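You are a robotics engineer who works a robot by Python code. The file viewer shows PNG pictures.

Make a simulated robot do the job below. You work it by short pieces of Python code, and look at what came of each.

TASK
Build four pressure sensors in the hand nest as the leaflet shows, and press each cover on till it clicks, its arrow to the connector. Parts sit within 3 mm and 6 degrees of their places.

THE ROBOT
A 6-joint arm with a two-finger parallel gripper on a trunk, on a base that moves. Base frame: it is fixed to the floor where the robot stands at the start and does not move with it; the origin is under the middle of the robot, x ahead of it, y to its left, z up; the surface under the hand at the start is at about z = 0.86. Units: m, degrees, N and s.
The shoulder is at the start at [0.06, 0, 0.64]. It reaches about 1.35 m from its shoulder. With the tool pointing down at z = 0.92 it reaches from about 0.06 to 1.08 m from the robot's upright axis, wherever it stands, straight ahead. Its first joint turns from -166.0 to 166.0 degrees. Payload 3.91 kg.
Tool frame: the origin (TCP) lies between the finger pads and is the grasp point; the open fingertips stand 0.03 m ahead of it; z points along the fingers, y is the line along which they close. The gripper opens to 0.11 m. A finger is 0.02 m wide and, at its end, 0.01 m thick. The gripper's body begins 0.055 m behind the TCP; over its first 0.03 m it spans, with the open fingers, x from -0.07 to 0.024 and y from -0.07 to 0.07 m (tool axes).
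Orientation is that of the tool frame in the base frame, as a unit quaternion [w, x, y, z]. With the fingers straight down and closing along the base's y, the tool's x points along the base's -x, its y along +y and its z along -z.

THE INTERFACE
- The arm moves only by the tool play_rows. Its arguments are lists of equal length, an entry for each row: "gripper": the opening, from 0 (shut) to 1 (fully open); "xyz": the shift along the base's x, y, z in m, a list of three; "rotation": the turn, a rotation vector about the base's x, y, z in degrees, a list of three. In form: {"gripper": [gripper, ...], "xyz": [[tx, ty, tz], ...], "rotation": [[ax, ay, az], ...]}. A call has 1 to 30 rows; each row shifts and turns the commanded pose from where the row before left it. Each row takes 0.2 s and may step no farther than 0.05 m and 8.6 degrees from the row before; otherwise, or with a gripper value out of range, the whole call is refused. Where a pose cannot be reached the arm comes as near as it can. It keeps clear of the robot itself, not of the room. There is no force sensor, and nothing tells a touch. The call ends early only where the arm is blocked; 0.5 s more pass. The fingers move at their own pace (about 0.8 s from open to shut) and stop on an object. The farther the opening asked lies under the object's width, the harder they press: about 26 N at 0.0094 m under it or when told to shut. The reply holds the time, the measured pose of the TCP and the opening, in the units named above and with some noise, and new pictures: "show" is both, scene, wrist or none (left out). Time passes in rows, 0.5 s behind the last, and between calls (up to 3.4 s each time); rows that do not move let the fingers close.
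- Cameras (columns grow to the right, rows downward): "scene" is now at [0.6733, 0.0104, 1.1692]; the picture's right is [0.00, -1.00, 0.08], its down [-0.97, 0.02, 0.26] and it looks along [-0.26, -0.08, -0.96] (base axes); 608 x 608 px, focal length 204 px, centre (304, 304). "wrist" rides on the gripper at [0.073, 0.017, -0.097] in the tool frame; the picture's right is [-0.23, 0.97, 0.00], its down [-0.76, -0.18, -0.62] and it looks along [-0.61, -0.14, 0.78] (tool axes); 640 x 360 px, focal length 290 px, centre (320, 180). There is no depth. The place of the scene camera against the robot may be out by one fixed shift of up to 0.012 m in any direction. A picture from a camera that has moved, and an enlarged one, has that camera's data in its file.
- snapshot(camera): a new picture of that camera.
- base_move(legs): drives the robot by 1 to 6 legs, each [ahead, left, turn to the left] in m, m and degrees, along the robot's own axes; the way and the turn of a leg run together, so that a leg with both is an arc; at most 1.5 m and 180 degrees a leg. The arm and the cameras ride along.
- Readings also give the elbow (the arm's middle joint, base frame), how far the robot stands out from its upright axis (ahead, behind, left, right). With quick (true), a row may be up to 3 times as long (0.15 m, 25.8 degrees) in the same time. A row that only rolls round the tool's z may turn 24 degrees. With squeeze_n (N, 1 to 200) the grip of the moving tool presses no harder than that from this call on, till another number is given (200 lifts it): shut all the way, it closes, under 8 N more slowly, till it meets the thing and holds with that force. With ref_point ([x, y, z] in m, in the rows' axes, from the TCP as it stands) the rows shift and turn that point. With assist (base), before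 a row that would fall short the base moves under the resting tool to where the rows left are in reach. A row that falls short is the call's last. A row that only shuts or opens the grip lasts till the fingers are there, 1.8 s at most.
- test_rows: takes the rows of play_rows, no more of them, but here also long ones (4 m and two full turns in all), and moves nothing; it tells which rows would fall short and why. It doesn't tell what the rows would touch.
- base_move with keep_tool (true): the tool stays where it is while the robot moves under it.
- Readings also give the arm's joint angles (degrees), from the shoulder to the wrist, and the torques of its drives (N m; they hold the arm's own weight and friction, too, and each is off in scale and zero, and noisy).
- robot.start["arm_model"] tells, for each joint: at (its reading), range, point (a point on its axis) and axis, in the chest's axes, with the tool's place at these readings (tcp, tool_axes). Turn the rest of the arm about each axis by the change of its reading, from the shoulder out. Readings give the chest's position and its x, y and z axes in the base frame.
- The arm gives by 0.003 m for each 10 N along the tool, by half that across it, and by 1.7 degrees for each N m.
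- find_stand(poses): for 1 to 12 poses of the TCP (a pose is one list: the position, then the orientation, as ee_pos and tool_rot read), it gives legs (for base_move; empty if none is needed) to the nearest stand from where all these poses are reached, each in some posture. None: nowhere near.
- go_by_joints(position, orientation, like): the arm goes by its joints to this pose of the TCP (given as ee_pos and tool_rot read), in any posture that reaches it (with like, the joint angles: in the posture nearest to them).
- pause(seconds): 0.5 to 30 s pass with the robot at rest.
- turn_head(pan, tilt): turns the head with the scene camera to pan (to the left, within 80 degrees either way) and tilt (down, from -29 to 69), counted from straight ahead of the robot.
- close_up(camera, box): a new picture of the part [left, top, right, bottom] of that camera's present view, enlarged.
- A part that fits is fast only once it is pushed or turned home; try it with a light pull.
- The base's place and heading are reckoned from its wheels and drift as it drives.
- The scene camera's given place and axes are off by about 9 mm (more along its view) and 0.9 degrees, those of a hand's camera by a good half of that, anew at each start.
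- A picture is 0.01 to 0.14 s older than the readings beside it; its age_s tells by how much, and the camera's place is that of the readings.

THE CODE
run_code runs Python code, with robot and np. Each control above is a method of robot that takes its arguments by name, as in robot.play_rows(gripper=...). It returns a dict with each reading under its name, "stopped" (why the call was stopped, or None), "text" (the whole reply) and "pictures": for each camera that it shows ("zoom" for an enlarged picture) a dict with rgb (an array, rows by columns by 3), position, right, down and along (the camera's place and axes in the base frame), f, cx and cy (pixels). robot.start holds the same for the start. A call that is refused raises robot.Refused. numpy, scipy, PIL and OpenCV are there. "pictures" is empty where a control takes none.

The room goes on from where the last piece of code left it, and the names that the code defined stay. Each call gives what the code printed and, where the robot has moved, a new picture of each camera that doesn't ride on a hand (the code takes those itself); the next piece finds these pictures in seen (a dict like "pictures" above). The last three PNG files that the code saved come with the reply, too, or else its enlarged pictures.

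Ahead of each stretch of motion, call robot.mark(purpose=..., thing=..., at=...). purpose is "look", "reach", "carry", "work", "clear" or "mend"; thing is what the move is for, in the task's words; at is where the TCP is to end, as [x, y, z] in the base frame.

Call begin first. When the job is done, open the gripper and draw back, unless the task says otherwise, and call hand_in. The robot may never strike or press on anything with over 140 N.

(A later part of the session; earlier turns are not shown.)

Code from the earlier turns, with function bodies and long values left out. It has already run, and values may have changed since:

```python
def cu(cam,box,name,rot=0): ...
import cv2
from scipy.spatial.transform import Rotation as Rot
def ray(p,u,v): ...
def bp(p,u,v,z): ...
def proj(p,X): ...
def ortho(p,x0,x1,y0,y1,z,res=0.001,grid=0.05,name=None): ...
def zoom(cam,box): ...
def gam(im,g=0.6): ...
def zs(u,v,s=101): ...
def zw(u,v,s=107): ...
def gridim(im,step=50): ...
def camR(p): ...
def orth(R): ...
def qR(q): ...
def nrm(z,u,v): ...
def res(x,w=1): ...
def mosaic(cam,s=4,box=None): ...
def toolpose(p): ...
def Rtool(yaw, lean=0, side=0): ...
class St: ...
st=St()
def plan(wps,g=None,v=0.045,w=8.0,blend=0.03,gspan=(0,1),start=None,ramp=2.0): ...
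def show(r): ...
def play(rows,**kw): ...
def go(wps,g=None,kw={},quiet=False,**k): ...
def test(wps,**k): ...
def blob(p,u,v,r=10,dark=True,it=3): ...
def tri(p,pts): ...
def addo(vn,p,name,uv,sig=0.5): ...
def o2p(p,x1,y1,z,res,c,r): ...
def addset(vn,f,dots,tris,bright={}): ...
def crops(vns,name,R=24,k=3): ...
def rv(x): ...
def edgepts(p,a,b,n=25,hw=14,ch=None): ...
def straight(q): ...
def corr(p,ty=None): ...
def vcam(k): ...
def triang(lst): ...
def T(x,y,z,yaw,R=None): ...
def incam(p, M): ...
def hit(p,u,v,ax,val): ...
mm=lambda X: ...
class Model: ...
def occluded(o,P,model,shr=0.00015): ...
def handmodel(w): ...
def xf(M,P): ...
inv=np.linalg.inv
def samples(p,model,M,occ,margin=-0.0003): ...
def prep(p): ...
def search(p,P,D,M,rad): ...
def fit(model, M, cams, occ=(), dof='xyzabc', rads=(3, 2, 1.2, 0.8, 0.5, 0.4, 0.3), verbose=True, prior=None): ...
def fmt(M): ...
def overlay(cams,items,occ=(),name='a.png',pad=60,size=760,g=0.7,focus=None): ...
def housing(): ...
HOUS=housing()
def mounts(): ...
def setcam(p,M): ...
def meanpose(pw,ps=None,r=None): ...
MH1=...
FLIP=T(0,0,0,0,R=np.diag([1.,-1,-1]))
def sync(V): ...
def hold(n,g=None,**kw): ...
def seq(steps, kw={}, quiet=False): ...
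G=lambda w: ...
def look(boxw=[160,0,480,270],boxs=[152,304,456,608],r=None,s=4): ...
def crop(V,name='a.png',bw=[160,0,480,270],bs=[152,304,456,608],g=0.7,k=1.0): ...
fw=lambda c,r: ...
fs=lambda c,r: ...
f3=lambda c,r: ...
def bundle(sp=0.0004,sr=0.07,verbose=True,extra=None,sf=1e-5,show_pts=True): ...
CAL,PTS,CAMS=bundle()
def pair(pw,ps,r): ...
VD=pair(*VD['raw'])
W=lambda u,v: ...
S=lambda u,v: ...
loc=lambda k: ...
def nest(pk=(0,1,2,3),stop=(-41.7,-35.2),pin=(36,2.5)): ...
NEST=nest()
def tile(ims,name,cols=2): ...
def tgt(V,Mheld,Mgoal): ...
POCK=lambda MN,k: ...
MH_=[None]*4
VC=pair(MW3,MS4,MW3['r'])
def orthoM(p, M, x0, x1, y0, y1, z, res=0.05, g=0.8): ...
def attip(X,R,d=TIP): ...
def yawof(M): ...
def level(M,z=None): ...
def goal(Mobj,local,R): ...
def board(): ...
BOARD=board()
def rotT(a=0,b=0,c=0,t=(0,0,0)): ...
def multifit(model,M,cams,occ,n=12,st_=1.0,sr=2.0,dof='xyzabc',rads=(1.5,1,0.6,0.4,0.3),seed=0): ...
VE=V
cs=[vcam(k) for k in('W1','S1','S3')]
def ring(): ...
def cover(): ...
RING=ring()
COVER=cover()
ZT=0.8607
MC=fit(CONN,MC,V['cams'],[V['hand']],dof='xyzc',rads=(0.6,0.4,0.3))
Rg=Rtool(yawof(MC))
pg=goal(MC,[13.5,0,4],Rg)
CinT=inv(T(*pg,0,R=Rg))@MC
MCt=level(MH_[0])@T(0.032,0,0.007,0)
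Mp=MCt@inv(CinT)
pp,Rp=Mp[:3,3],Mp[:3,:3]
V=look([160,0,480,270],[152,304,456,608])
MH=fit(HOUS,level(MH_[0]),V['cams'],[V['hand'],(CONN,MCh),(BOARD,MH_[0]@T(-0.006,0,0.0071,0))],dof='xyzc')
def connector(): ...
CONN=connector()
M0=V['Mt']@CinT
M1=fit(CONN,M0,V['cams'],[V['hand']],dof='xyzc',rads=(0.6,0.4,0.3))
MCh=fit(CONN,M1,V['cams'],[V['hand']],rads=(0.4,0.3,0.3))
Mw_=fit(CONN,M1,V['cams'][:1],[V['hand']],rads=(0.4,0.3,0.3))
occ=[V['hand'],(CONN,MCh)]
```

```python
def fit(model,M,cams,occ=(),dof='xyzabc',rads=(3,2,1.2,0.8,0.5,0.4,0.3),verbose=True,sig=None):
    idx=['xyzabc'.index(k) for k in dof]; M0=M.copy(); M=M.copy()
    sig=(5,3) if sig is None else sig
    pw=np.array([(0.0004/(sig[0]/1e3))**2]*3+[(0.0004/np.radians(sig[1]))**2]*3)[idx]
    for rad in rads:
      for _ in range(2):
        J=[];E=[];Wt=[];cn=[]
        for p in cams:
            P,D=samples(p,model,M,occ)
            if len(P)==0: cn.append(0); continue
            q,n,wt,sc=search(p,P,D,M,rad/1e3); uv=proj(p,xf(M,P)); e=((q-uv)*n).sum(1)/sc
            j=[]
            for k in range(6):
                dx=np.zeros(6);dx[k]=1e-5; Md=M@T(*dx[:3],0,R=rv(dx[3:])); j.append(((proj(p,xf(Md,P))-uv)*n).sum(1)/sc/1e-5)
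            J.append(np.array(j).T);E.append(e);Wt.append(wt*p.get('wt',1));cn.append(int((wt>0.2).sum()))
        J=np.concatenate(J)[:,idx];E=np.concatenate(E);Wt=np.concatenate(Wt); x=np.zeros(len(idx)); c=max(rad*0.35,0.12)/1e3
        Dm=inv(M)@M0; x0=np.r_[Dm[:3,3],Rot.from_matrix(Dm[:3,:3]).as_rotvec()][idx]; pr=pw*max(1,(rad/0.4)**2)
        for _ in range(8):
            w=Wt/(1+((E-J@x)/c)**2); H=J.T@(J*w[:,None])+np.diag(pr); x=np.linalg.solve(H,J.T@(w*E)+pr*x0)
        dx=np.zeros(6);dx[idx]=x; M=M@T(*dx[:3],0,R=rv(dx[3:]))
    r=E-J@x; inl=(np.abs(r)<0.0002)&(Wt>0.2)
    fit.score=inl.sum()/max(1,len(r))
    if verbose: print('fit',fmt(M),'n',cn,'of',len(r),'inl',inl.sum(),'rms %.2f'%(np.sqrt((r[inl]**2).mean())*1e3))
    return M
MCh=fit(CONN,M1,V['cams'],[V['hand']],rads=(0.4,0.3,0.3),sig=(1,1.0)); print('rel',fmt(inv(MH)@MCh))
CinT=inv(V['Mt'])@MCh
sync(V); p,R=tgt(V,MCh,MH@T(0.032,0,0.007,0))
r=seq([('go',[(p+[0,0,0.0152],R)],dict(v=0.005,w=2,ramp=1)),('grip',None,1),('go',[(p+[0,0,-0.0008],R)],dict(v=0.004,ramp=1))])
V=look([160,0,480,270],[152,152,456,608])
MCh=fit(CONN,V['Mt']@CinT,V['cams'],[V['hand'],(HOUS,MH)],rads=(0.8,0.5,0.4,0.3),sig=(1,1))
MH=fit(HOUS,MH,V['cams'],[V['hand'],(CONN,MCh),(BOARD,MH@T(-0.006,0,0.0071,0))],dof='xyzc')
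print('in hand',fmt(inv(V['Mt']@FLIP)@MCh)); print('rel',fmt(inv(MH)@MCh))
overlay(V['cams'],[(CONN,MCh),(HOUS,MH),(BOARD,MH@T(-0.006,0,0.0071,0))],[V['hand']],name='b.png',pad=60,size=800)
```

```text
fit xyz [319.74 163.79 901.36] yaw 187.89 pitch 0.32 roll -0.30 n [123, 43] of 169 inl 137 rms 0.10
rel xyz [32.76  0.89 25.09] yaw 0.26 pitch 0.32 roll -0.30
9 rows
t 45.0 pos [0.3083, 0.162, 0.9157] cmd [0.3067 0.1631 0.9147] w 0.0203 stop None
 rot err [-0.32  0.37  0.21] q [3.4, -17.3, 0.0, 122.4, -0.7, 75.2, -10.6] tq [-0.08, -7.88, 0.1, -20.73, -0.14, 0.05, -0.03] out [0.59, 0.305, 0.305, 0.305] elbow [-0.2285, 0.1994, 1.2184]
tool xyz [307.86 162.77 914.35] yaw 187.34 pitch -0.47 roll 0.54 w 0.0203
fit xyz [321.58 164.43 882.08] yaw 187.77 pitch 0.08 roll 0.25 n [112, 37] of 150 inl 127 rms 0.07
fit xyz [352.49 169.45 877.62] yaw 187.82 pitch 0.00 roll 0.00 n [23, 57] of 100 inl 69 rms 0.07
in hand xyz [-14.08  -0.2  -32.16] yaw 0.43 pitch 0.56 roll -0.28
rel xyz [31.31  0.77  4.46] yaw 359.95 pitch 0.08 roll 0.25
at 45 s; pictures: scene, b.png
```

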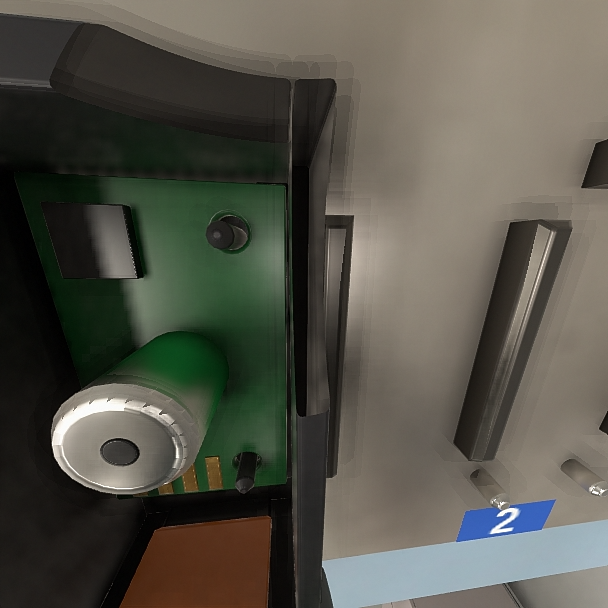

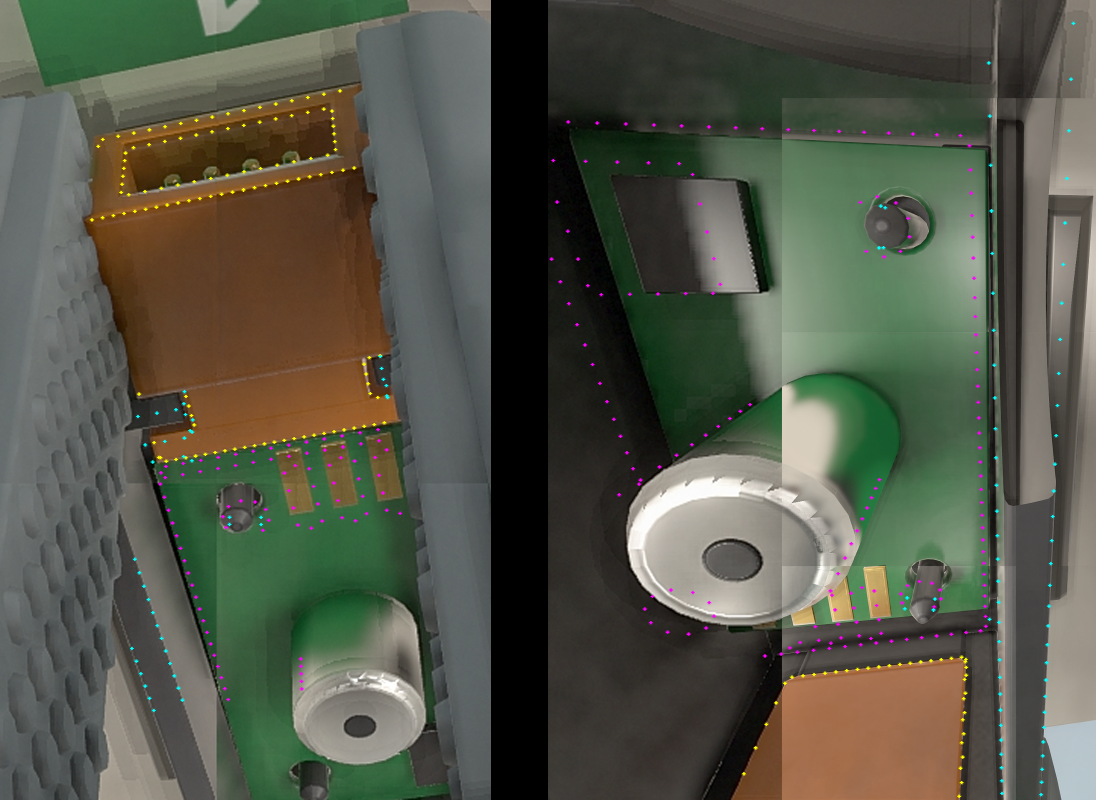

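```python
Mb=fit(BOARD,level(MH_[0])@T(-0.0065,0,0.0062,0),V['cams'],[V['hand'],(CONN,MCh)],dof='xyzc',rads=(2,1.2,0.8,0.5,0.3))
print('connector rel. housing via board',fmt(T(-0.0061,0.0001,0.007,-0.7)@inv(Mb)@MCh))
MR=fit(RING,T(0.677,0.283,ZT,0),cs,dof='xyz')
Rg=Rtool(240); pg=goal(MR,[0,0,5.5],Rg)
robot.mark(purpose='clear',thing='connector',at=[0.307,0.163,0.95])
sync(V); st.p[2]+=0.0005
r=seq([('grip',G(0.030),1),('go',[(st.p+[0,0,0.022],None)],dict(ramp=1,v=0.015))],quiet=True)
robot.mark(purpose='reach',thing='seal ring',at=pg.tolist())
r=seq([('go',[(st.p+[0.01,0.005,0.02],None),(pg+[-0.02,0.0,0.05],Rg),(pg+[0,0,0.02],None)],dict(g=G(0.034)))])
V=look([160,0,480,270],[152,304,456,608])
MR=fit(RING,MR,V['cams'],[V['hand']],dof='xyz')
overlay(V['cams'],[(RING,MR)],[V['hand']],name='b.png',pad=80,size=600)
```

```text
fit xyz [358.63 169.48 882.48] yaw 187.21 pitch 0.00 roll 0.00 n [58, 197] of 272 inl 231 rms 0.10
connector rel. housing via board xyz [31.29  0.    6.6 ] yaw 359.86 pitch 0.08 roll 0.25
fit xyz [675.49 282.74 860.71] yaw 0.00 pitch 0.00 roll 0.00 n [83, 83, 83] of 249 inl 190 rms 0.09
12 rows
t 49.8 pos [0.6747, 0.2826, 0.9138] cmd [0.6755 0.2827 0.9142] w 0.0331 stop None
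 rot err [ 0.1   0.06 -0.25] q [-6.9, 18.3, 0.0, 83.4, 0.0, 78.1, -52.9] tq [0.2, -44.19, 0.91, -21.36, 0.07, -0.01, 0.03] out [0.925, 0.305, 0.305, 0.305] elbow [0.131, 0.2171, 1.1891]
tool xyz [674.95 282.8  913.2 ] yaw 239.79 pitch 0.09 roll -0.16 w 0.0331
fit xyz [675.46 282.99 861.09] yaw 0.00 pitch 0.00 roll 0.00 n [81, 71] of 164 inl 132 rms 0.10
at 50 s; pictures: scene, b.png
```

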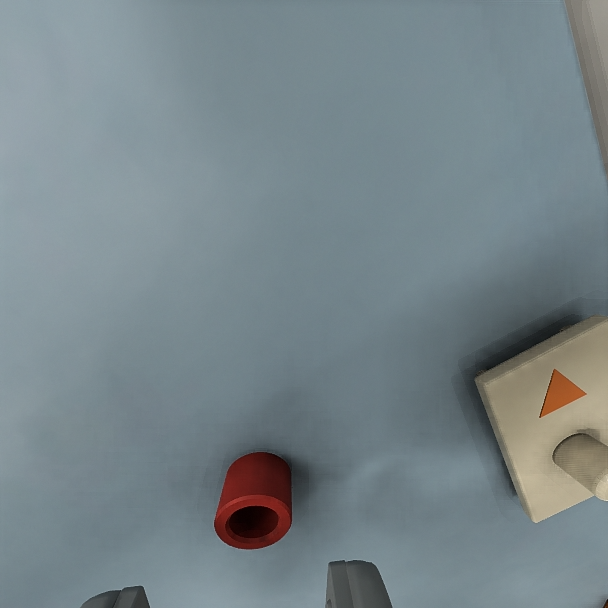

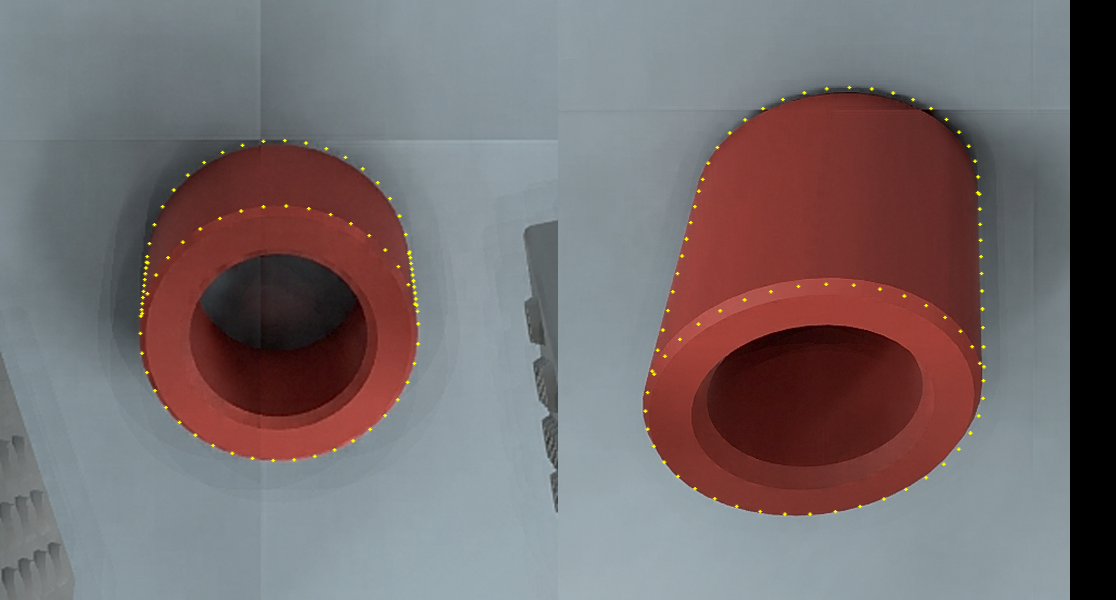

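```python
def ring():
    m=Model(); m.cyl(0,0,10,0.4,11.6); m.circle(0,0,11.62,9.95,40); m.circle(0,0,0.4,9.95,40); return m
RING=ring(); MR=fit(RING,MR,V['cams'],[V['hand']],dof='xyz',rads=(0.6,0.4,0.3))
sync(V); pg=goal(MR,[0,0,5.7],Rg); RinT=inv(T(*pg,0,R=Rg))@MR
r=seq([('go',[(pg,Rg)],dict(v=0.012,ramp=1)),('grip',None,1),('grip',G(0.013),1)])
BinH=[T(-0.0061,0.0001,0.007,-0.5)]*4; CinH=T(0.0316,0,0.007,0)
MH=level(MH_[0]); Rp=Rtool(yawof(MH)+90); pp=goal(MH,[-6.1,0.1,8.6+5.7],Rp)
robot.mark(purpose='carry',thing='seal ring',at=pp.tolist())
r=seq([('go',[(pg+[0,0,0.055],None),(pp+[0,0,0.04],Rp),(pp+[0,0,0.017],None)])])
V=look([160,0,480,270],[0,304,456,608])
MRh=fit(RING,V['Mt']@RinT,V['cams'],[V['hand']],rads=(1.5,1,0.6,0.4,0.3),dof='xyzab',sig=(2,1.5))
MH=fit(HOUS,MH,V['cams'],[V['hand'],(RING,MRh),(BOARD,MH@BinH[0]),(CONN,MH@CinH)],dof='xyzc')
print('in hand',fmt(inv(V['Mt']@FLIP)@MRh)); print('rel',fmt(inv(MH)@MRh))
overlay(V['cams'],[(RING,MRh),(HOUS,MH),(BOARD,MH@BinH[0]),(CONN,MH@CinH)],[V['hand']],name='b.png',pad=60,size=800)
```

```text
fit xyz [675.51 283.07 861.19] yaw 0.00 pitch 0.00 roll 0.00 n [79, 72] of 160 inl 143 rms 0.10
5 rows
t 51.2 pos [0.6762, 0.2832, 0.8952] cmd [0.6755 0.2831 0.8949] w 0.0192 stop None
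 rot err [-0.06  0.1   0.16] q [-6.9, 18.7, 0.0, 84.8, -0.1, 76.3, -53.3] tq [-0.27, -44.55, 0.43, -21.34, -0.04, 0.13, -0.02] out [0.926, 0.305, 0.305, 0.305] elbow [0.1346, 0.2152, 1.1881]
12 rows
t 54.2 pos [0.3582, 0.17, 0.936] cmd [0.358  0.1692 0.9356] w 0.0192 stop None
 rot err [0.05 0.41 0.  ] q [2.6, -12.7, 0.0, 116.5, 0.1, 76.3, -100.1] tq [-0.65, -13.53, -0.07, -21.72, 0.02, 0.15, 0.03] out [0.577, 0.305, 0.305, 0.305] elbow [-0.1861, 0.1919, 1.2304]
tool xyz [358.57 169.65 935.36] yaw 277.48 pitch 0.18 roll -0.37 w 0.0192
fit xyz [358.48 168.99 902.47] yaw 37.49 pitch -0.02 roll 0.28 n [43, 16] of 64 inl 53 rms 0.06
fit xyz [352.09 169.31 875.91] yaw 187.51 pitch 0.00 roll 0.00 n [205, 236] of 448 inl 365 rms 0.09
in hand xyz [ 7.500e-01  3.000e-02 -3.288e+01] yaw 120.00 pitch -0.25 roll -0.06
rel xyz [-6.29  1.15 26.56] yaw 209.98 pitch -0.02 roll 0.28
at 54 s; pictures: scene, b.png
```

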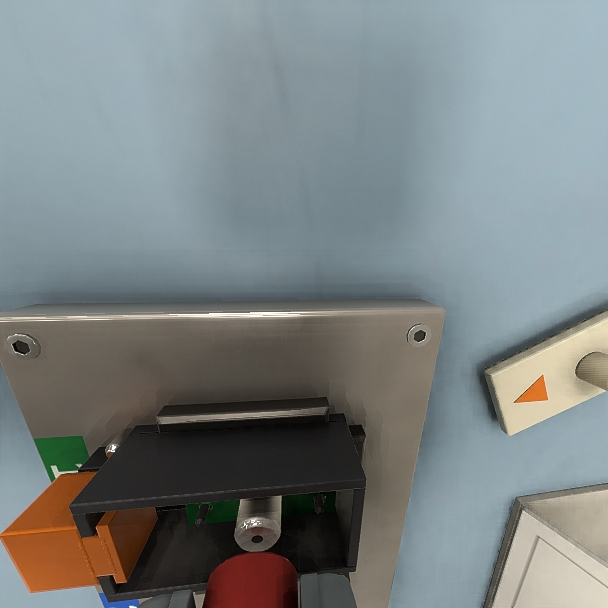

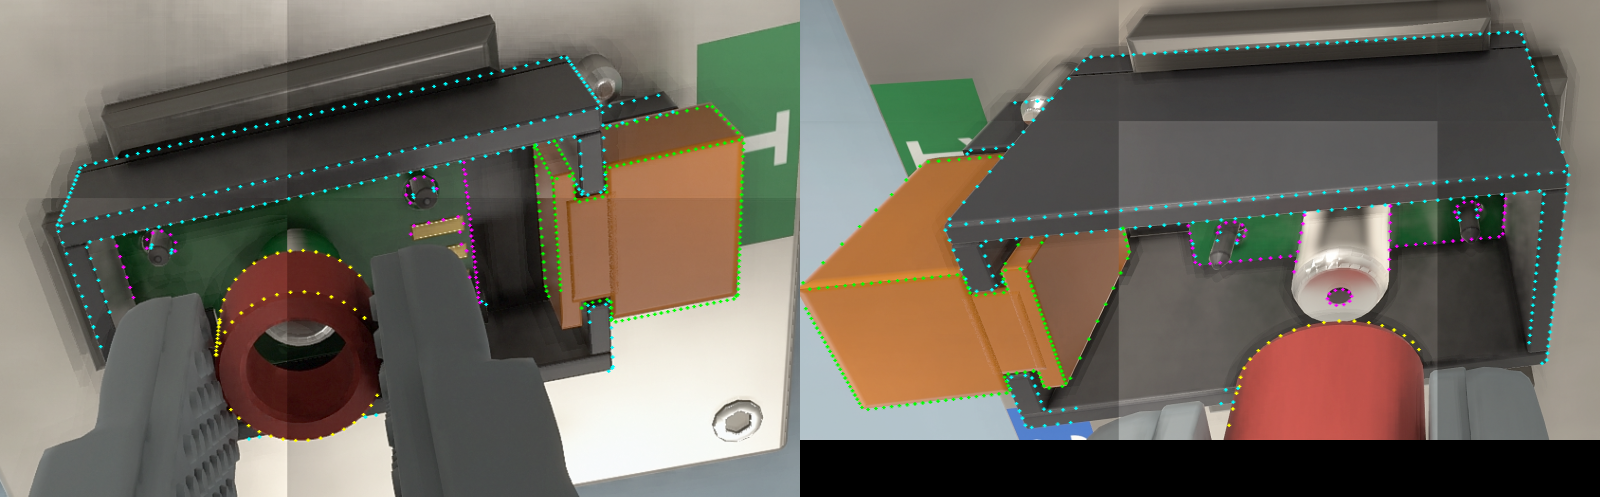

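```python
VF=V
def rebuild(V):
    Mw,Ms=mounts(); Mt=V['Mt']; pw,ps,r=V['raw']; c=[setcam(pw,Mt@Mw)]; c[0]['f']=pw['f']*(1+CAL[21])
    if ps is not None:
        M=Mt@Ms; M[:3,3]+=CAL[15:18]; c.append(setcam(ps,M)); c[1]['f']=ps['f']*(1+CAL[22])
    V['cams']=c; return V
MBe=fit(BOARD,T(0.35928,0.1696,0.90399,187.35)@rotT(b=-3.3),VE['cams'][:1],[VE['hand']],rads=(0.5,0.3))
DS=[(VC,[[HOUS,MH1],[BOARD,T(0.74638,0.35185,0.86071,187.68)]]),
    (VD,[[HOUS,T(0.35298,0.16831,0.8998,187.56)],[NEST,T(0.35128,0.16868,0.87502,187.6)]]),
    (VE,[[BOARD,MBe],[HOUS,T(0.35211,0.16894,0.87595,187.37)]]),
    (VF,[[HOUS,MH],[CONN,MH@CinH],[BOARD,MH@BinH[0]],[RING,MRh]])]
def jointcal(DS,gi,gs,rads=(0.8,0.6,0.5,0.4,0.3,0.3)):
    global CAL
    C0=CAL.copy(); no=sum(len(d[1]) for d in DS); ng=len(gi)
    for rad in rads:
        Js=[];Es=[];Ws=[];k=0
        for V_,objs in DS:
            for j,(m,M) in enumerate(objs):
                occ=[V_['hand']]+[tuple(o) for i,o in enumerate(objs) if i!=j]
                for ci in range(len(V_['cams'])):
                    p=rebuild(V_)['cams'][ci]; P,D=samples(p,m,M,occ)
                    if len(P)==0: continue
                    q,n,wt,sc=search(p,P,D,M,rad/1e3); uv=proj(p,xf(M,P)); J=np.zeros((len(P),ng+6*no))
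                    for a in range(6):
                        dx=np.zeros(6);dx[a]=1e-5; J[:,ng+6*k+a]=((proj(p,xf(M@T(*dx[:3],0,R=rv(dx[3:])),P))-uv)*n).sum(1)/sc/1e-5
                    for a,g in enumerate(gi):
                        CAL[g]+=1e-5; p2=rebuild(V_)['cams'][ci]; CAL[g]-=1e-5; J[:,a]=((proj(p2,xf(M,P))-uv)*n).sum(1)/sc/1e-5
                    Js.append(J);Es.append(((q-uv)*n).sum(1)/sc);Ws.append(wt)
                k+=1
        J=np.concatenate(Js);E=np.concatenate(Es);Wt=np.concatenate(Ws); x=np.zeros(J.shape[1]); c=max(rad*0.35,0.12)/1e3
        pr=np.r_[(0.0005/np.array(gs))**2,np.tile([1e-2]*3+[1e-4]*3,no)]; x0=np.r_[(C0-CAL)[gi],np.zeros(6*no)]
        for _ in range(8):
            w=Wt/(1+((E-J@x)/c)**2); H=J.T@(J*w[:,None])+np.diag(pr); x=np.linalg.solve(H,J.T@(w*E)+pr*x0)
        CAL[gi]+=x[:ng]; k=0
        for V_,objs in DS:
            for o in objs: d=x[ng+6*k:][:6]; o[1]=o[1]@T(*d[:3],0,R=rv(d[3:])); k+=1
        r=E-J@x; print(rad,(np.abs(r)<0.00015).mean().round(3),((CAL-C0)[gi]*1e3).round(2))
    for V_,objs in DS:
        rebuild(V_)
        for m,M in objs: print('  ',fmt(M))
CALB=CAL.copy()
jointcal(DS,[6,7,8,9,10,11,15,16],[0.0006]*3+[np.radians(0.2)]*3+[0.0004]*2)
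```

```text
fit xyz [359.28 169.6  903.98] yaw 187.34 pitch -3.27 roll 0.11 n [124] of 127 inl 110 rms 0.07
0.8 0.648 [ 0.02 -0.2   0.05 -0.68 -1.21  0.58  0.11 -0.14]
0.6 0.693 [ 0.03 -0.21  0.   -0.8  -1.46  0.53  0.12 -0.15]
0.5 0.701 [ 0.03 -0.22 -0.   -0.66 -1.49  0.54  0.12 -0.16]
0.4 0.715 [ 0.05 -0.21 -0.03 -0.25 -1.49  0.43  0.12 -0.16]
0.3 0.751 [ 0.04 -0.21 -0.03 -0.14 -1.46  0.39  0.11 -0.17]
0.3 0.753 [ 0.04 -0.2  -0.03 -0.05 -1.43  0.41  0.11 -0.17]
   xyz [654.54 361.6  861.73] yaw 277.42 pitch -0.08 roll -0.02
   xyz [746.37 351.81 860.81] yaw 187.69 pitch -0.43 roll -0.24
   xyz [353.03 168.31 899.75] yaw 187.50 pitch 0.22 roll -0.06
   xyz [351.31 168.68 875.12] yaw 187.64 pitch -0.16 roll -0.01
   xyz [359.25 169.51 904.28] yaw 187.30 pitch -3.24 roll -0.34
   xyz [352.19 168.91 876.03] yaw 187.39 pitch -0.17 roll -0.13
   xyz [352.25 169.16 876.05] yaw 187.55 pitch 0.03 roll 0.25
   xyz [320.86 164.77 882.91] yaw 187.61 pitch 0.22 roll 0.16
   xyz [358.33 169.69 882.84] yaw 186.58 pitch -0.12 roll 0.89
   xyz [358.51 168.89 902.64] yaw 37.49 pitch -0.02 roll 0.08
at 54 s; pictures: none, as the robot has not moved
```

```python
V=VF; MH,_,Mb,MRh=[o[1] for o in DS[3][1]]; MH=level(MH); Mb=level(Mb)
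RinT=inv(V['Mt'])@MRh; sync(V); p=V['Mt'][:3,3]+xf(Mb,np.array([0,0,0.0016]))-MRh[:3,3]
r=seq([('go',[(p+[0,0,0.0135],None)],dict(v=0.005,ramp=1)),('grip',None,1),('go',[(p+[0,0,-0.0006],None)],dict(v=0.004,ramp=1))])
V=look([160,0,480,270],None)
MH=fit(HOUS,MH,V['cams'],[V['hand'],(RING,V['Mt']@RinT),(BOARD,MH@BinH[0]),(CONN,MH@CinH)],dof='xyzc')
MRh=fit(RING,V['Mt']@RinT,V['cams'],[V['hand'],(HOUS,MH)],rads=(0.8,0.6,0.4,0.3),dof='xyz',sig=(0.5,1))
print('rel',fmt(inv(MH)@MRh))
overlay(V['cams'],[(RING,MRh),(HOUS,MH),(BOARD,MH@BinH[0]),(CONN,MH@CinH)],[V['hand']],name='b.png',pad=60,size=1100)
```

```text
8 rows
t 56.1 pos [0.3575, 0.1706, 0.919] cmd [0.3584 0.1705 0.9166] w 0.0192 stop None
 rot err [-0.08  0.02 -0.03] q [2.4, -12.4, 0.0, 118.2, 0.1, 74.4, -99.9] tq [0.24, -12.41, 0.02, -20.77, -0.07, 0.0, 0.01] out [0.577, 0.305, 0.305, 0.305] elbow [-0.1826, 0.1932, 1.2289]
tool xyz [357.78 171.59 918.73] yaw 277.48 pitch 0.16 roll -0.38 w 0.0192
fit xyz [351.99 169.76 877.1 ] yaw 187.47 pitch 0.00 roll 0.00 n [230] of 233 inl 194 rms 0.09
fit xyz [357.68 170.8  886.08] yaw 37.48 pitch 0.01 roll 0.07 n [44] of 44 inl 44 rms 0.03
rel xyz [-5.78 -0.29  8.98] yaw 210.00 pitch 0.01 roll 0.07
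at 56 s; pictures: scene, b.png
```

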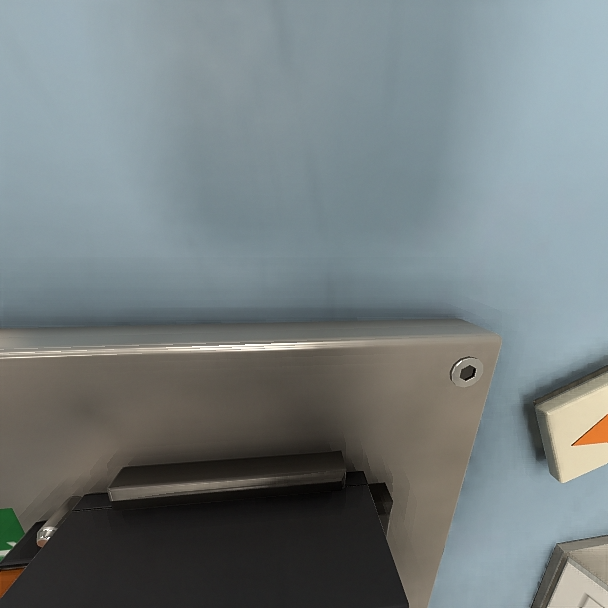

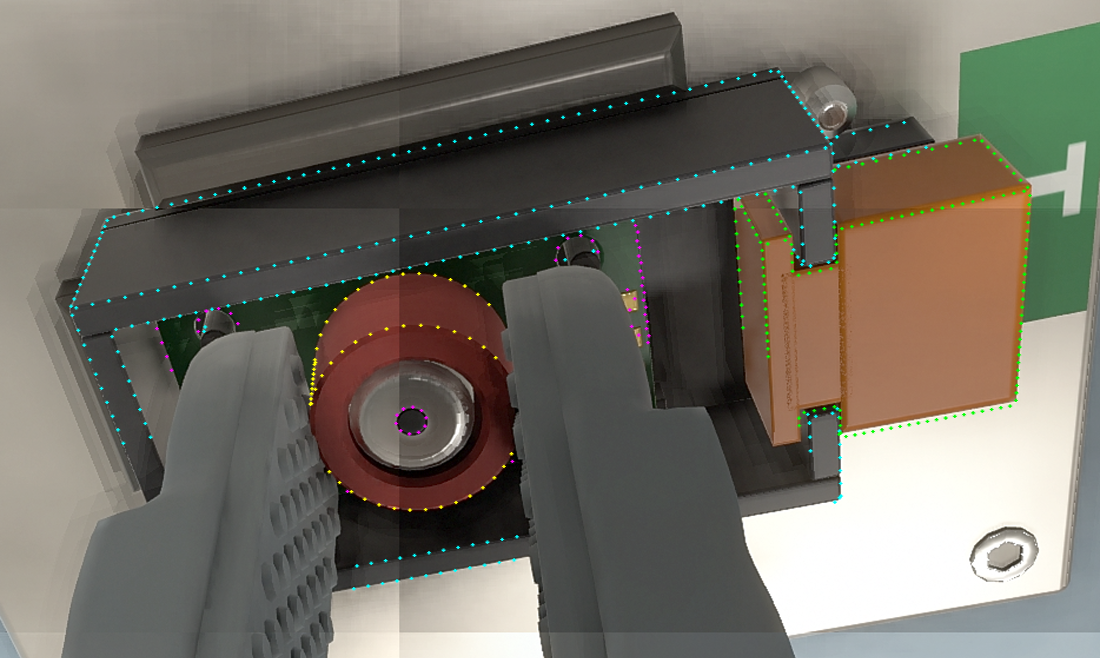

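```python
MK=fit(COVER,T(*PTS['dA'][:2],0.866,215.6)@T(0.0058,0,0,0),cs,dof='xyzc',rads=(1,0.6,0.4))
Rg=Rtool(yawof(MK)); pg=goal(MK,[-5.8,0,3.8],Rg)
robot.mark(purpose='clear',thing='seal ring',at=[0.358,0.17,0.95])
sync(V); st.p[2]-=0.001
r=seq([('grip',G(0.024),1),('go',[(st.p+[0,0,0.02],None)],dict(ramp=1,v=0.015))],quiet=True)
robot.mark(purpose='reach',thing='cream cover',at=pg.tolist())
r=seq([('go',[(st.p+[0.02,0.007,0.015],Rtool(266)),(pg+[-0.005,0.0,0.045],Rg),(pg+[0,0,0.02],None)],dict(g=G(0.028)))])
V=look([160,0,480,270],[0,304,456,608])
MK=fit(COVER,MK,V['cams'],[V['hand']],dof='xyzc')
overlay(V['cams'],[(COVER,MK)],[V['hand']],name='b.png',pad=120,size=800)
```

```text
fit xyz [479.34 210.69 865.64] yaw 215.72 pitch 0.00 roll 0.00 n [281, 239, 281] of 820 inl 539 rms 0.09
11 rows
t 60.3 pos [0.4841, 0.2108, 0.9186] cmd [0.4841 0.2141 0.9174] w 0.0268 stop None
 rot err [-0.51 -0.28  0.03] q [-2.4, -0.4, 0.0, 106.6, -0.6, 73.5, -33.3] tq [-0.81, -25.02, 0.1, -19.98, -0.07, -0.07, -0.11] out [0.76, 0.305, 0.305, 0.305] elbow [-0.0601, 0.1932, 1.2332]
tool xyz [484.21 212.1  917.84] yaw 215.82 pitch -0.04 roll 0.51 w 0.0268
fit xyz [479.68 210.98 866.14] yaw 215.44 pitch 0.00 roll 0.00 n [230, 185] of 451 inl 351 rms 0.10
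at 60 s; pictures: scene, b.png
```

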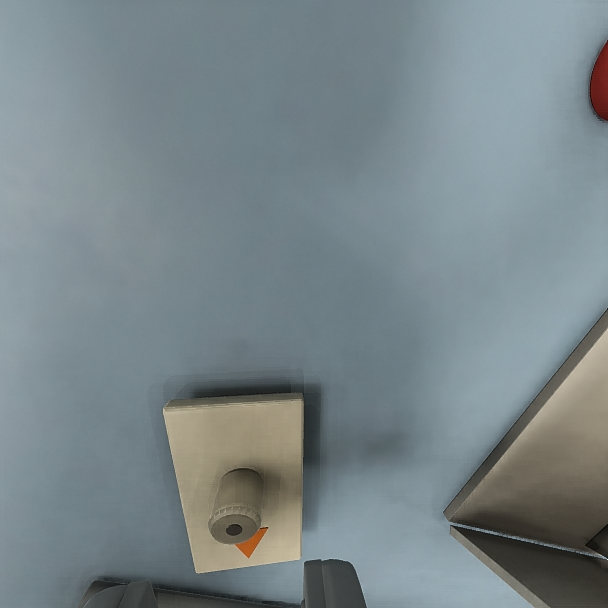

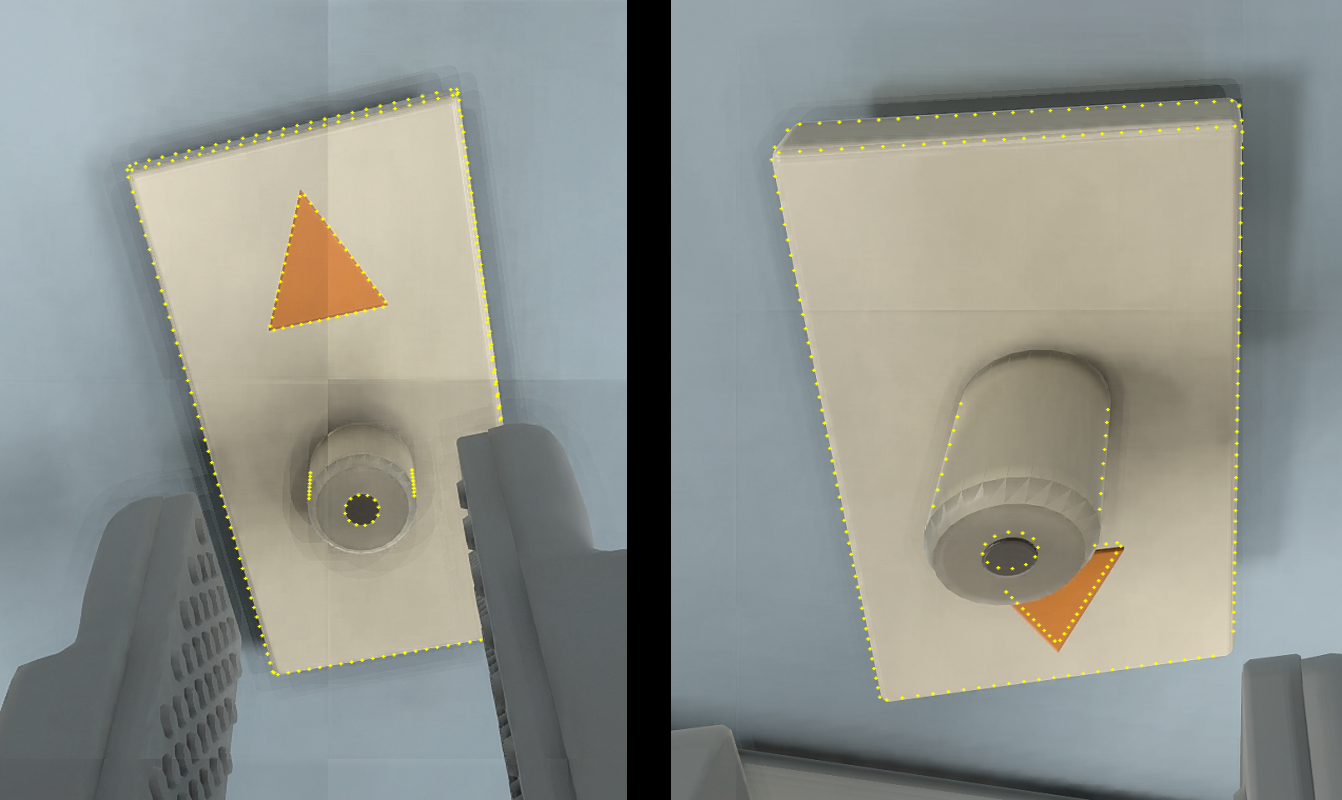

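```python
def cover():
    m=Model(); m.box(-33.3,33.3,-17.85,17.85,0,3); c=[(33.25,17.8),(-33.25,17.8),(-33.25,-17.8),(33.25,-17.8)]
    m.poly(c,2.75); m.poly(c,0.1); m.boxes[0][1,2]=0.00275; m.boxes[0][:,0]*=33.25/33.3; m.boxes[0][:,1]*=17.8/17.85; m.boxes[0][0,2]=0.0001
    m.cyl(-5.7,0,6.2,3,12); m.cyl(-5.7,0,5.3,3,13.1,sil=False); m.circle(-5.7,0,13.4,1.95,12)
    m.poly([(13.7,7),(27.8,0),(13.7,-7)],3.45,step=1); return m
COVER=cover(); MK=fit(COVER,MK,V['cams'],[V['hand']],dof='xyzc',rads=(0.6,0.4,0.3))
sync(V); Rg=Rtool(yawof(MK)); pg=goal(MK,[-5.7,0,3.9],Rg); KinT=inv(T(*pg,0,R=Rg))@MK
r=seq([('go',[(pg,Rg)],dict(v=0.012,ramp=1)),('grip',None,1),('grip',0,1)])
MH=level(DS[3][1][0][1]); MH_[0]=MH.copy(); Mp=MH@T(0,0,0.021,0)@inv(KinT); pp,Rp=Mp[:3,3],Mp[:3,:3]
robot.mark(purpose='carry',thing='cream cover',at=pp.tolist())
r=seq([('go',[(pg+[0,0,0.06],None),(pp+[0,0,0.035],Rp),(pp+[0,0,0.016],None)])])
V=look([0,0,480,270],[0,304,608,608])
MKh=fit(COVER,V['Mt']@KinT,V['cams'],[V['hand']],rads=(1.5,1,0.6,0.4,0.3),sig=(2,1.5))
MH=fit(HOUS,MH,V['cams'],[V['hand'],(COVER,MKh),(CONN,MH@CinH)],dof='xyzc',sig=(1,0.5))
print('in hand',fmt(inv(V['Mt']@FLIP)@MKh)); print('rel',fmt(inv(MH)@MKh))
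overlay(V['cams'],[(COVER,MKh),(HOUS,MH),(CONN,MH@CinH)],[V['hand']],name='b.png',pad=60,size=800)
```

```text
fit xyz [479.58 210.88 866.47] yaw 215.47 pitch 0.00 roll 0.00 n [216, 185] of 436 inl 328 rms 0.10
5 rows
t 61.8 pos [0.4844, 0.2139, 0.8984] cmd [0.4842 0.2142 0.8984] w 0.0115 stop None
 rot err [-0.29  0.15 -0.08] q [-2.5, 0.1, 0.0, 108.1, -0.2, 71.7, -32.8] tq [-0.34, -24.88, 0.32, -19.99, -0.04, -0.09, -0.08] out [0.761, 0.305, 0.305, 0.305] elbow [-0.054, 0.1918, 1.2323]
8 rows
t 63.8 pos [0.3583, 0.1699, 0.9455] cmd [0.3579 0.1699 0.9449] w 0.0115 stop None
 rot err [ 0.1   0.24 -0.1 ] q [2.5, -12.9, 0.0, 115.8, 0.2, 77.4, -10.1] tq [-0.23, -12.84, 0.41, -20.51, -0.18, -0.04, -0.12] out [0.64, 0.305, 0.305, 0.305] elbow [-0.1862, 0.1931, 1.2294]
tool xyz [357.82 170.18 944.41] yaw 187.49 pitch -0.22 roll -0.28 w 0.0115
fit xyz [351.55 169.56 912.91] yaw 187.63 pitch -0.65 roll -0.53 n [174, 56] of 257 inl 208 rms 0.09
fit xyz [352.47 168.99 876.3 ] yaw 187.42 pitch 0.00 roll 0.00 n [52, 137] of 240 inl 169 rms 0.10
in hand xyz [  6.18  -0.05 -31.52] yaw 0.14 pitch -0.43 roll -0.25
rel xyz [ 0.84 -0.68 36.62] yaw 0.21 pitch -0.65 roll -0.53
at 64 s; pictures: scene, b.png
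```

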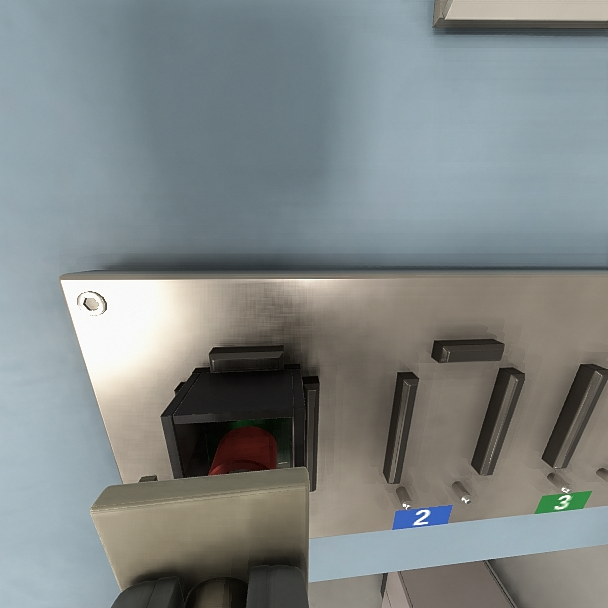

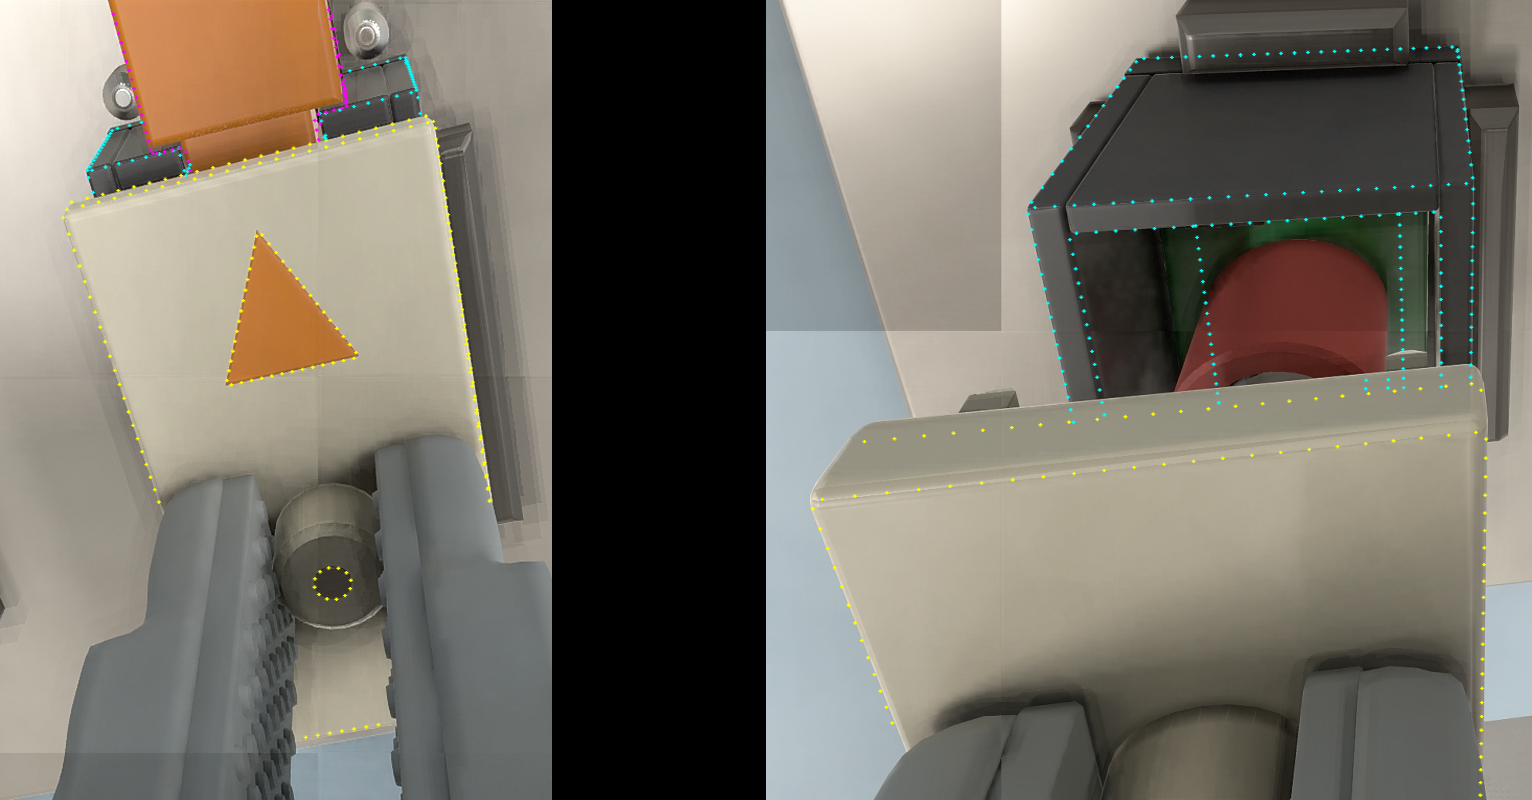

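```python
MKh=fit(COVER,V['Mt']@KinT,V['cams'][:1],[V['hand']],rads=(0.8,0.5,0.3),sig=(0.3,0.5)); print('in hand',fmt(inv(V['Mt']@FLIP)@MKh)); print('rel',fmt(inv(MH)@MKh))
KinT=inv(V['Mt'])@MKh
sync(V); p=V['Mt'][:3,3]+xf(MH,np.array([0,0,0.021]))-MKh[:3,3]; pseat=p.copy()
r=seq([('go',[(p+[0,0,0.007],None)],dict(v=0.005,ramp=1)),('grip',None,1),('go',[(p+[0,0,-0.001],None)],dict(v=0.003,ramp=1))])
def covercheck(name='b.png',bw=[160,0,480,270],bs=[0,304,456,608]):
    global V,MKh,MH
    V=look(bw,bs)
    MKh=fit(COVER,V['Mt']@KinT,V['cams'][:1],[V['hand']],rads=(1.2,0.8,0.5,0.3),sig=(0.7,1))
    MH=fit(HOUS,MH,V['cams'],[V['hand'],(COVER,MKh),(CONN,MH@CinH)],dof='xyzc',sig=(1,0.3),rads=(2,1.2,0.8,0.5,0.3))
    print('in hand',fmt(inv(V['Mt']@FLIP)@MKh)); print('rel',fmt(inv(MH)@MKh))
    overlay(V['cams'],[(COVER,MKh),(HOUS,MH),(CONN,MH@CinH)],[V['hand']],name=name,pad=60,size=800)
covercheck()
```

```text
fit xyz [351.69 169.63 912.7 ] yaw 187.81 pitch -0.14 roll -0.38 n [178] of 180 inl 161 rms 0.10
in hand xyz [  6.03  -0.11 -31.73] yaw 0.32 pitch 0.08 roll -0.10
rel xyz [ 0.7  -0.74 36.41] yaw 0.39 pitch -0.14 roll -0.38
8 rows
t 65.7 pos [0.3589, 0.1693, 0.9298] cmd [0.3586 0.1695 0.928 ] w 0.0115 stop None
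 rot err [-0.17  0.32  0.08] q [2.6, -12.4, 0.0, 116.9, 0.1, 76.0, -10.2] tq [-0.15, -9.26, -0.06, -19.04, -0.29, -0.59, -0.02] out [0.641, 0.305, 0.305, 0.305] elbow [-0.1804, 0.193, 1.2266]
tool xyz [358.66 169.45 929.72] yaw 187.54 pitch -0.49 roll -0.31 w 0.0115
fit xyz [352.18 169.02 898.7 ] yaw 187.85 pitch -0.16 roll -0.67 n [179] of 180 inl 176 rms 0.08
fit xyz [352.85 168.81 876.49] yaw 187.46 pitch 0.00 roll 0.00 n [32, 57] of 113 inl 81 rms 0.07
in hand xyz [  6.22  -0.26 -31.07] yaw 0.31 pitch 0.33 roll -0.36
rel xyz [ 0.64 -0.29 22.21] yaw 0.39 pitch -0.16 roll -0.67
at 66 s; pictures: scene, b.png
```

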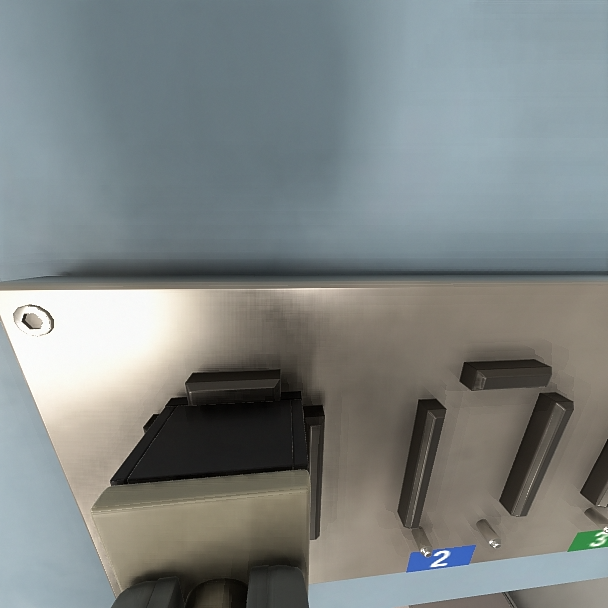

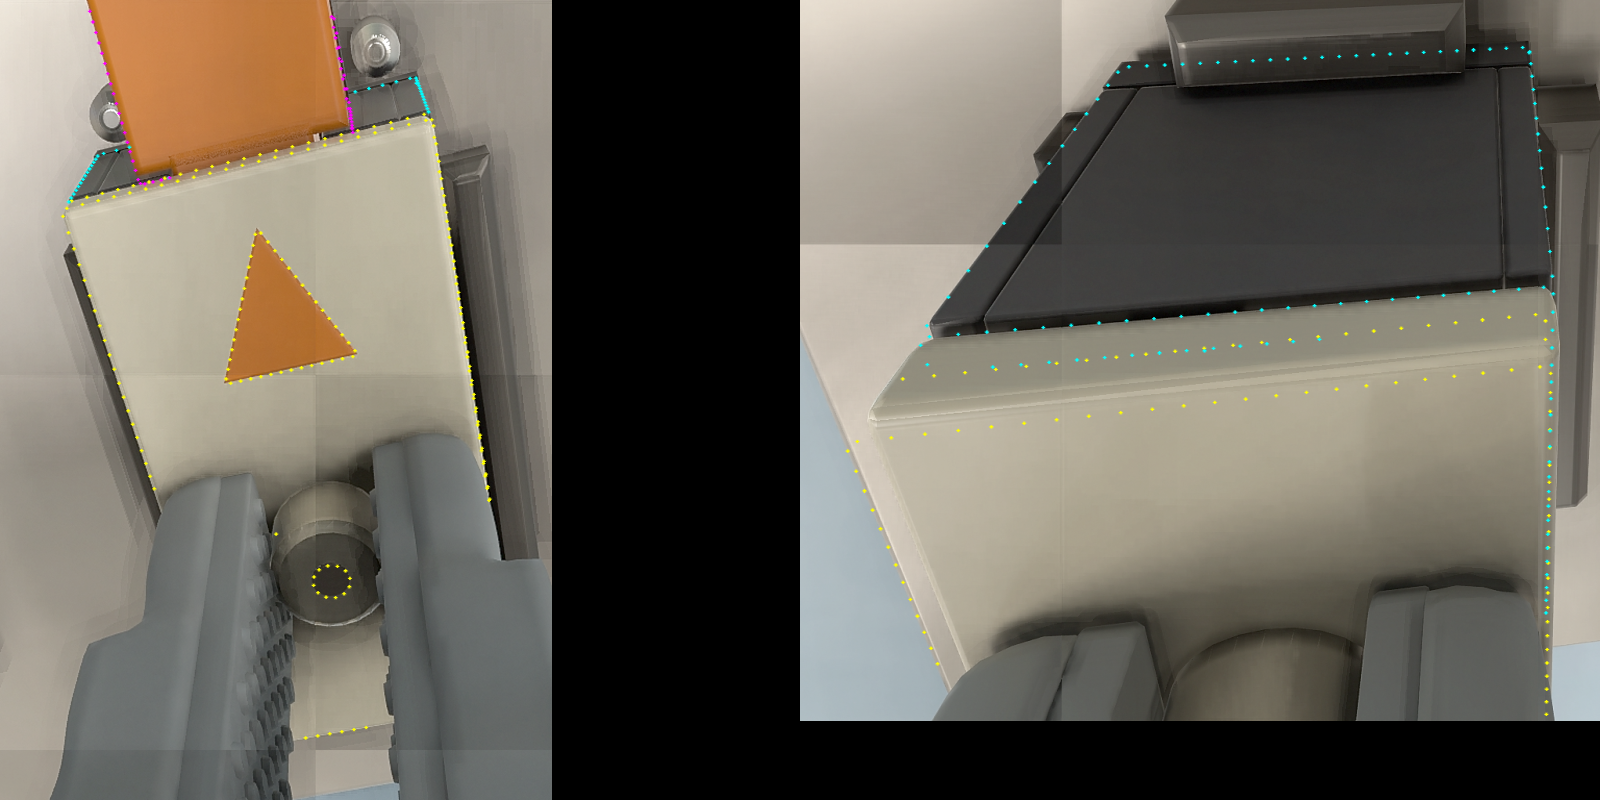

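```python
def gapshots():
    a=zoom('scene',[85,440,186,541]); b=zoom('scene',[230,420,331,521]); c=zw(330,45,110)
    return [gam(a['rgb'],0.55),gam(b['rgb'],0.55),gam(c['rgb'],0.6)]
g0=gapshots(); V0=V
robot.mark(purpose='work',thing='cream cover',at=pseat.tolist())
r=seq([('go',[(st.p+[0,0,-0.007],None)],dict(v=0.002,ramp=1))])
g1=gapshots(); covercheck()
tile([cv2.resize(x,(500,int(500*x.shape[0]/x.shape[1]))) for x in g0+g1],'a.png',cols=3)
```

```text
5 rows
t 66.7 pos [0.3589, 0.1693, 0.9294] cmd [0.3586 0.1695 0.921 ] w 0.0115 stop None
 rot err [-0.14 -0.14  0.07] q [2.6, -12.5, 0.0, 117.0, 0.1, 75.6, -10.2] tq [-0.11, -0.09, 0.27, -9.58, -0.22, -1.26, -0.12] out [0.641, 0.305, 0.305, 0.305] elbow [-0.1804, 0.193, 1.2266]
tool xyz [358.44 169.47 929.73] yaw 187.54 pitch -0.05 roll -0.24 w 0.0115
fit xyz [352.1  169.01 898.79] yaw 187.87 pitch -0.16 roll -0.65 n [180] of 180 inl 178 rms 0.09
fit xyz [352.76 168.74 876.68] yaw 187.48 pitch 0.00 roll 0.00 n [31, 58] of 113 inl 81 rms 0.06
in hand xyz [  6.32  -0.25 -30.95] yaw 0.33 pitch -0.12 roll -0.41
rel xyz [ 0.62 -0.36 22.12] yaw 0.39 pitch -0.16 roll -0.65
at 67 s; pictures: scene, b.png, a.png
```

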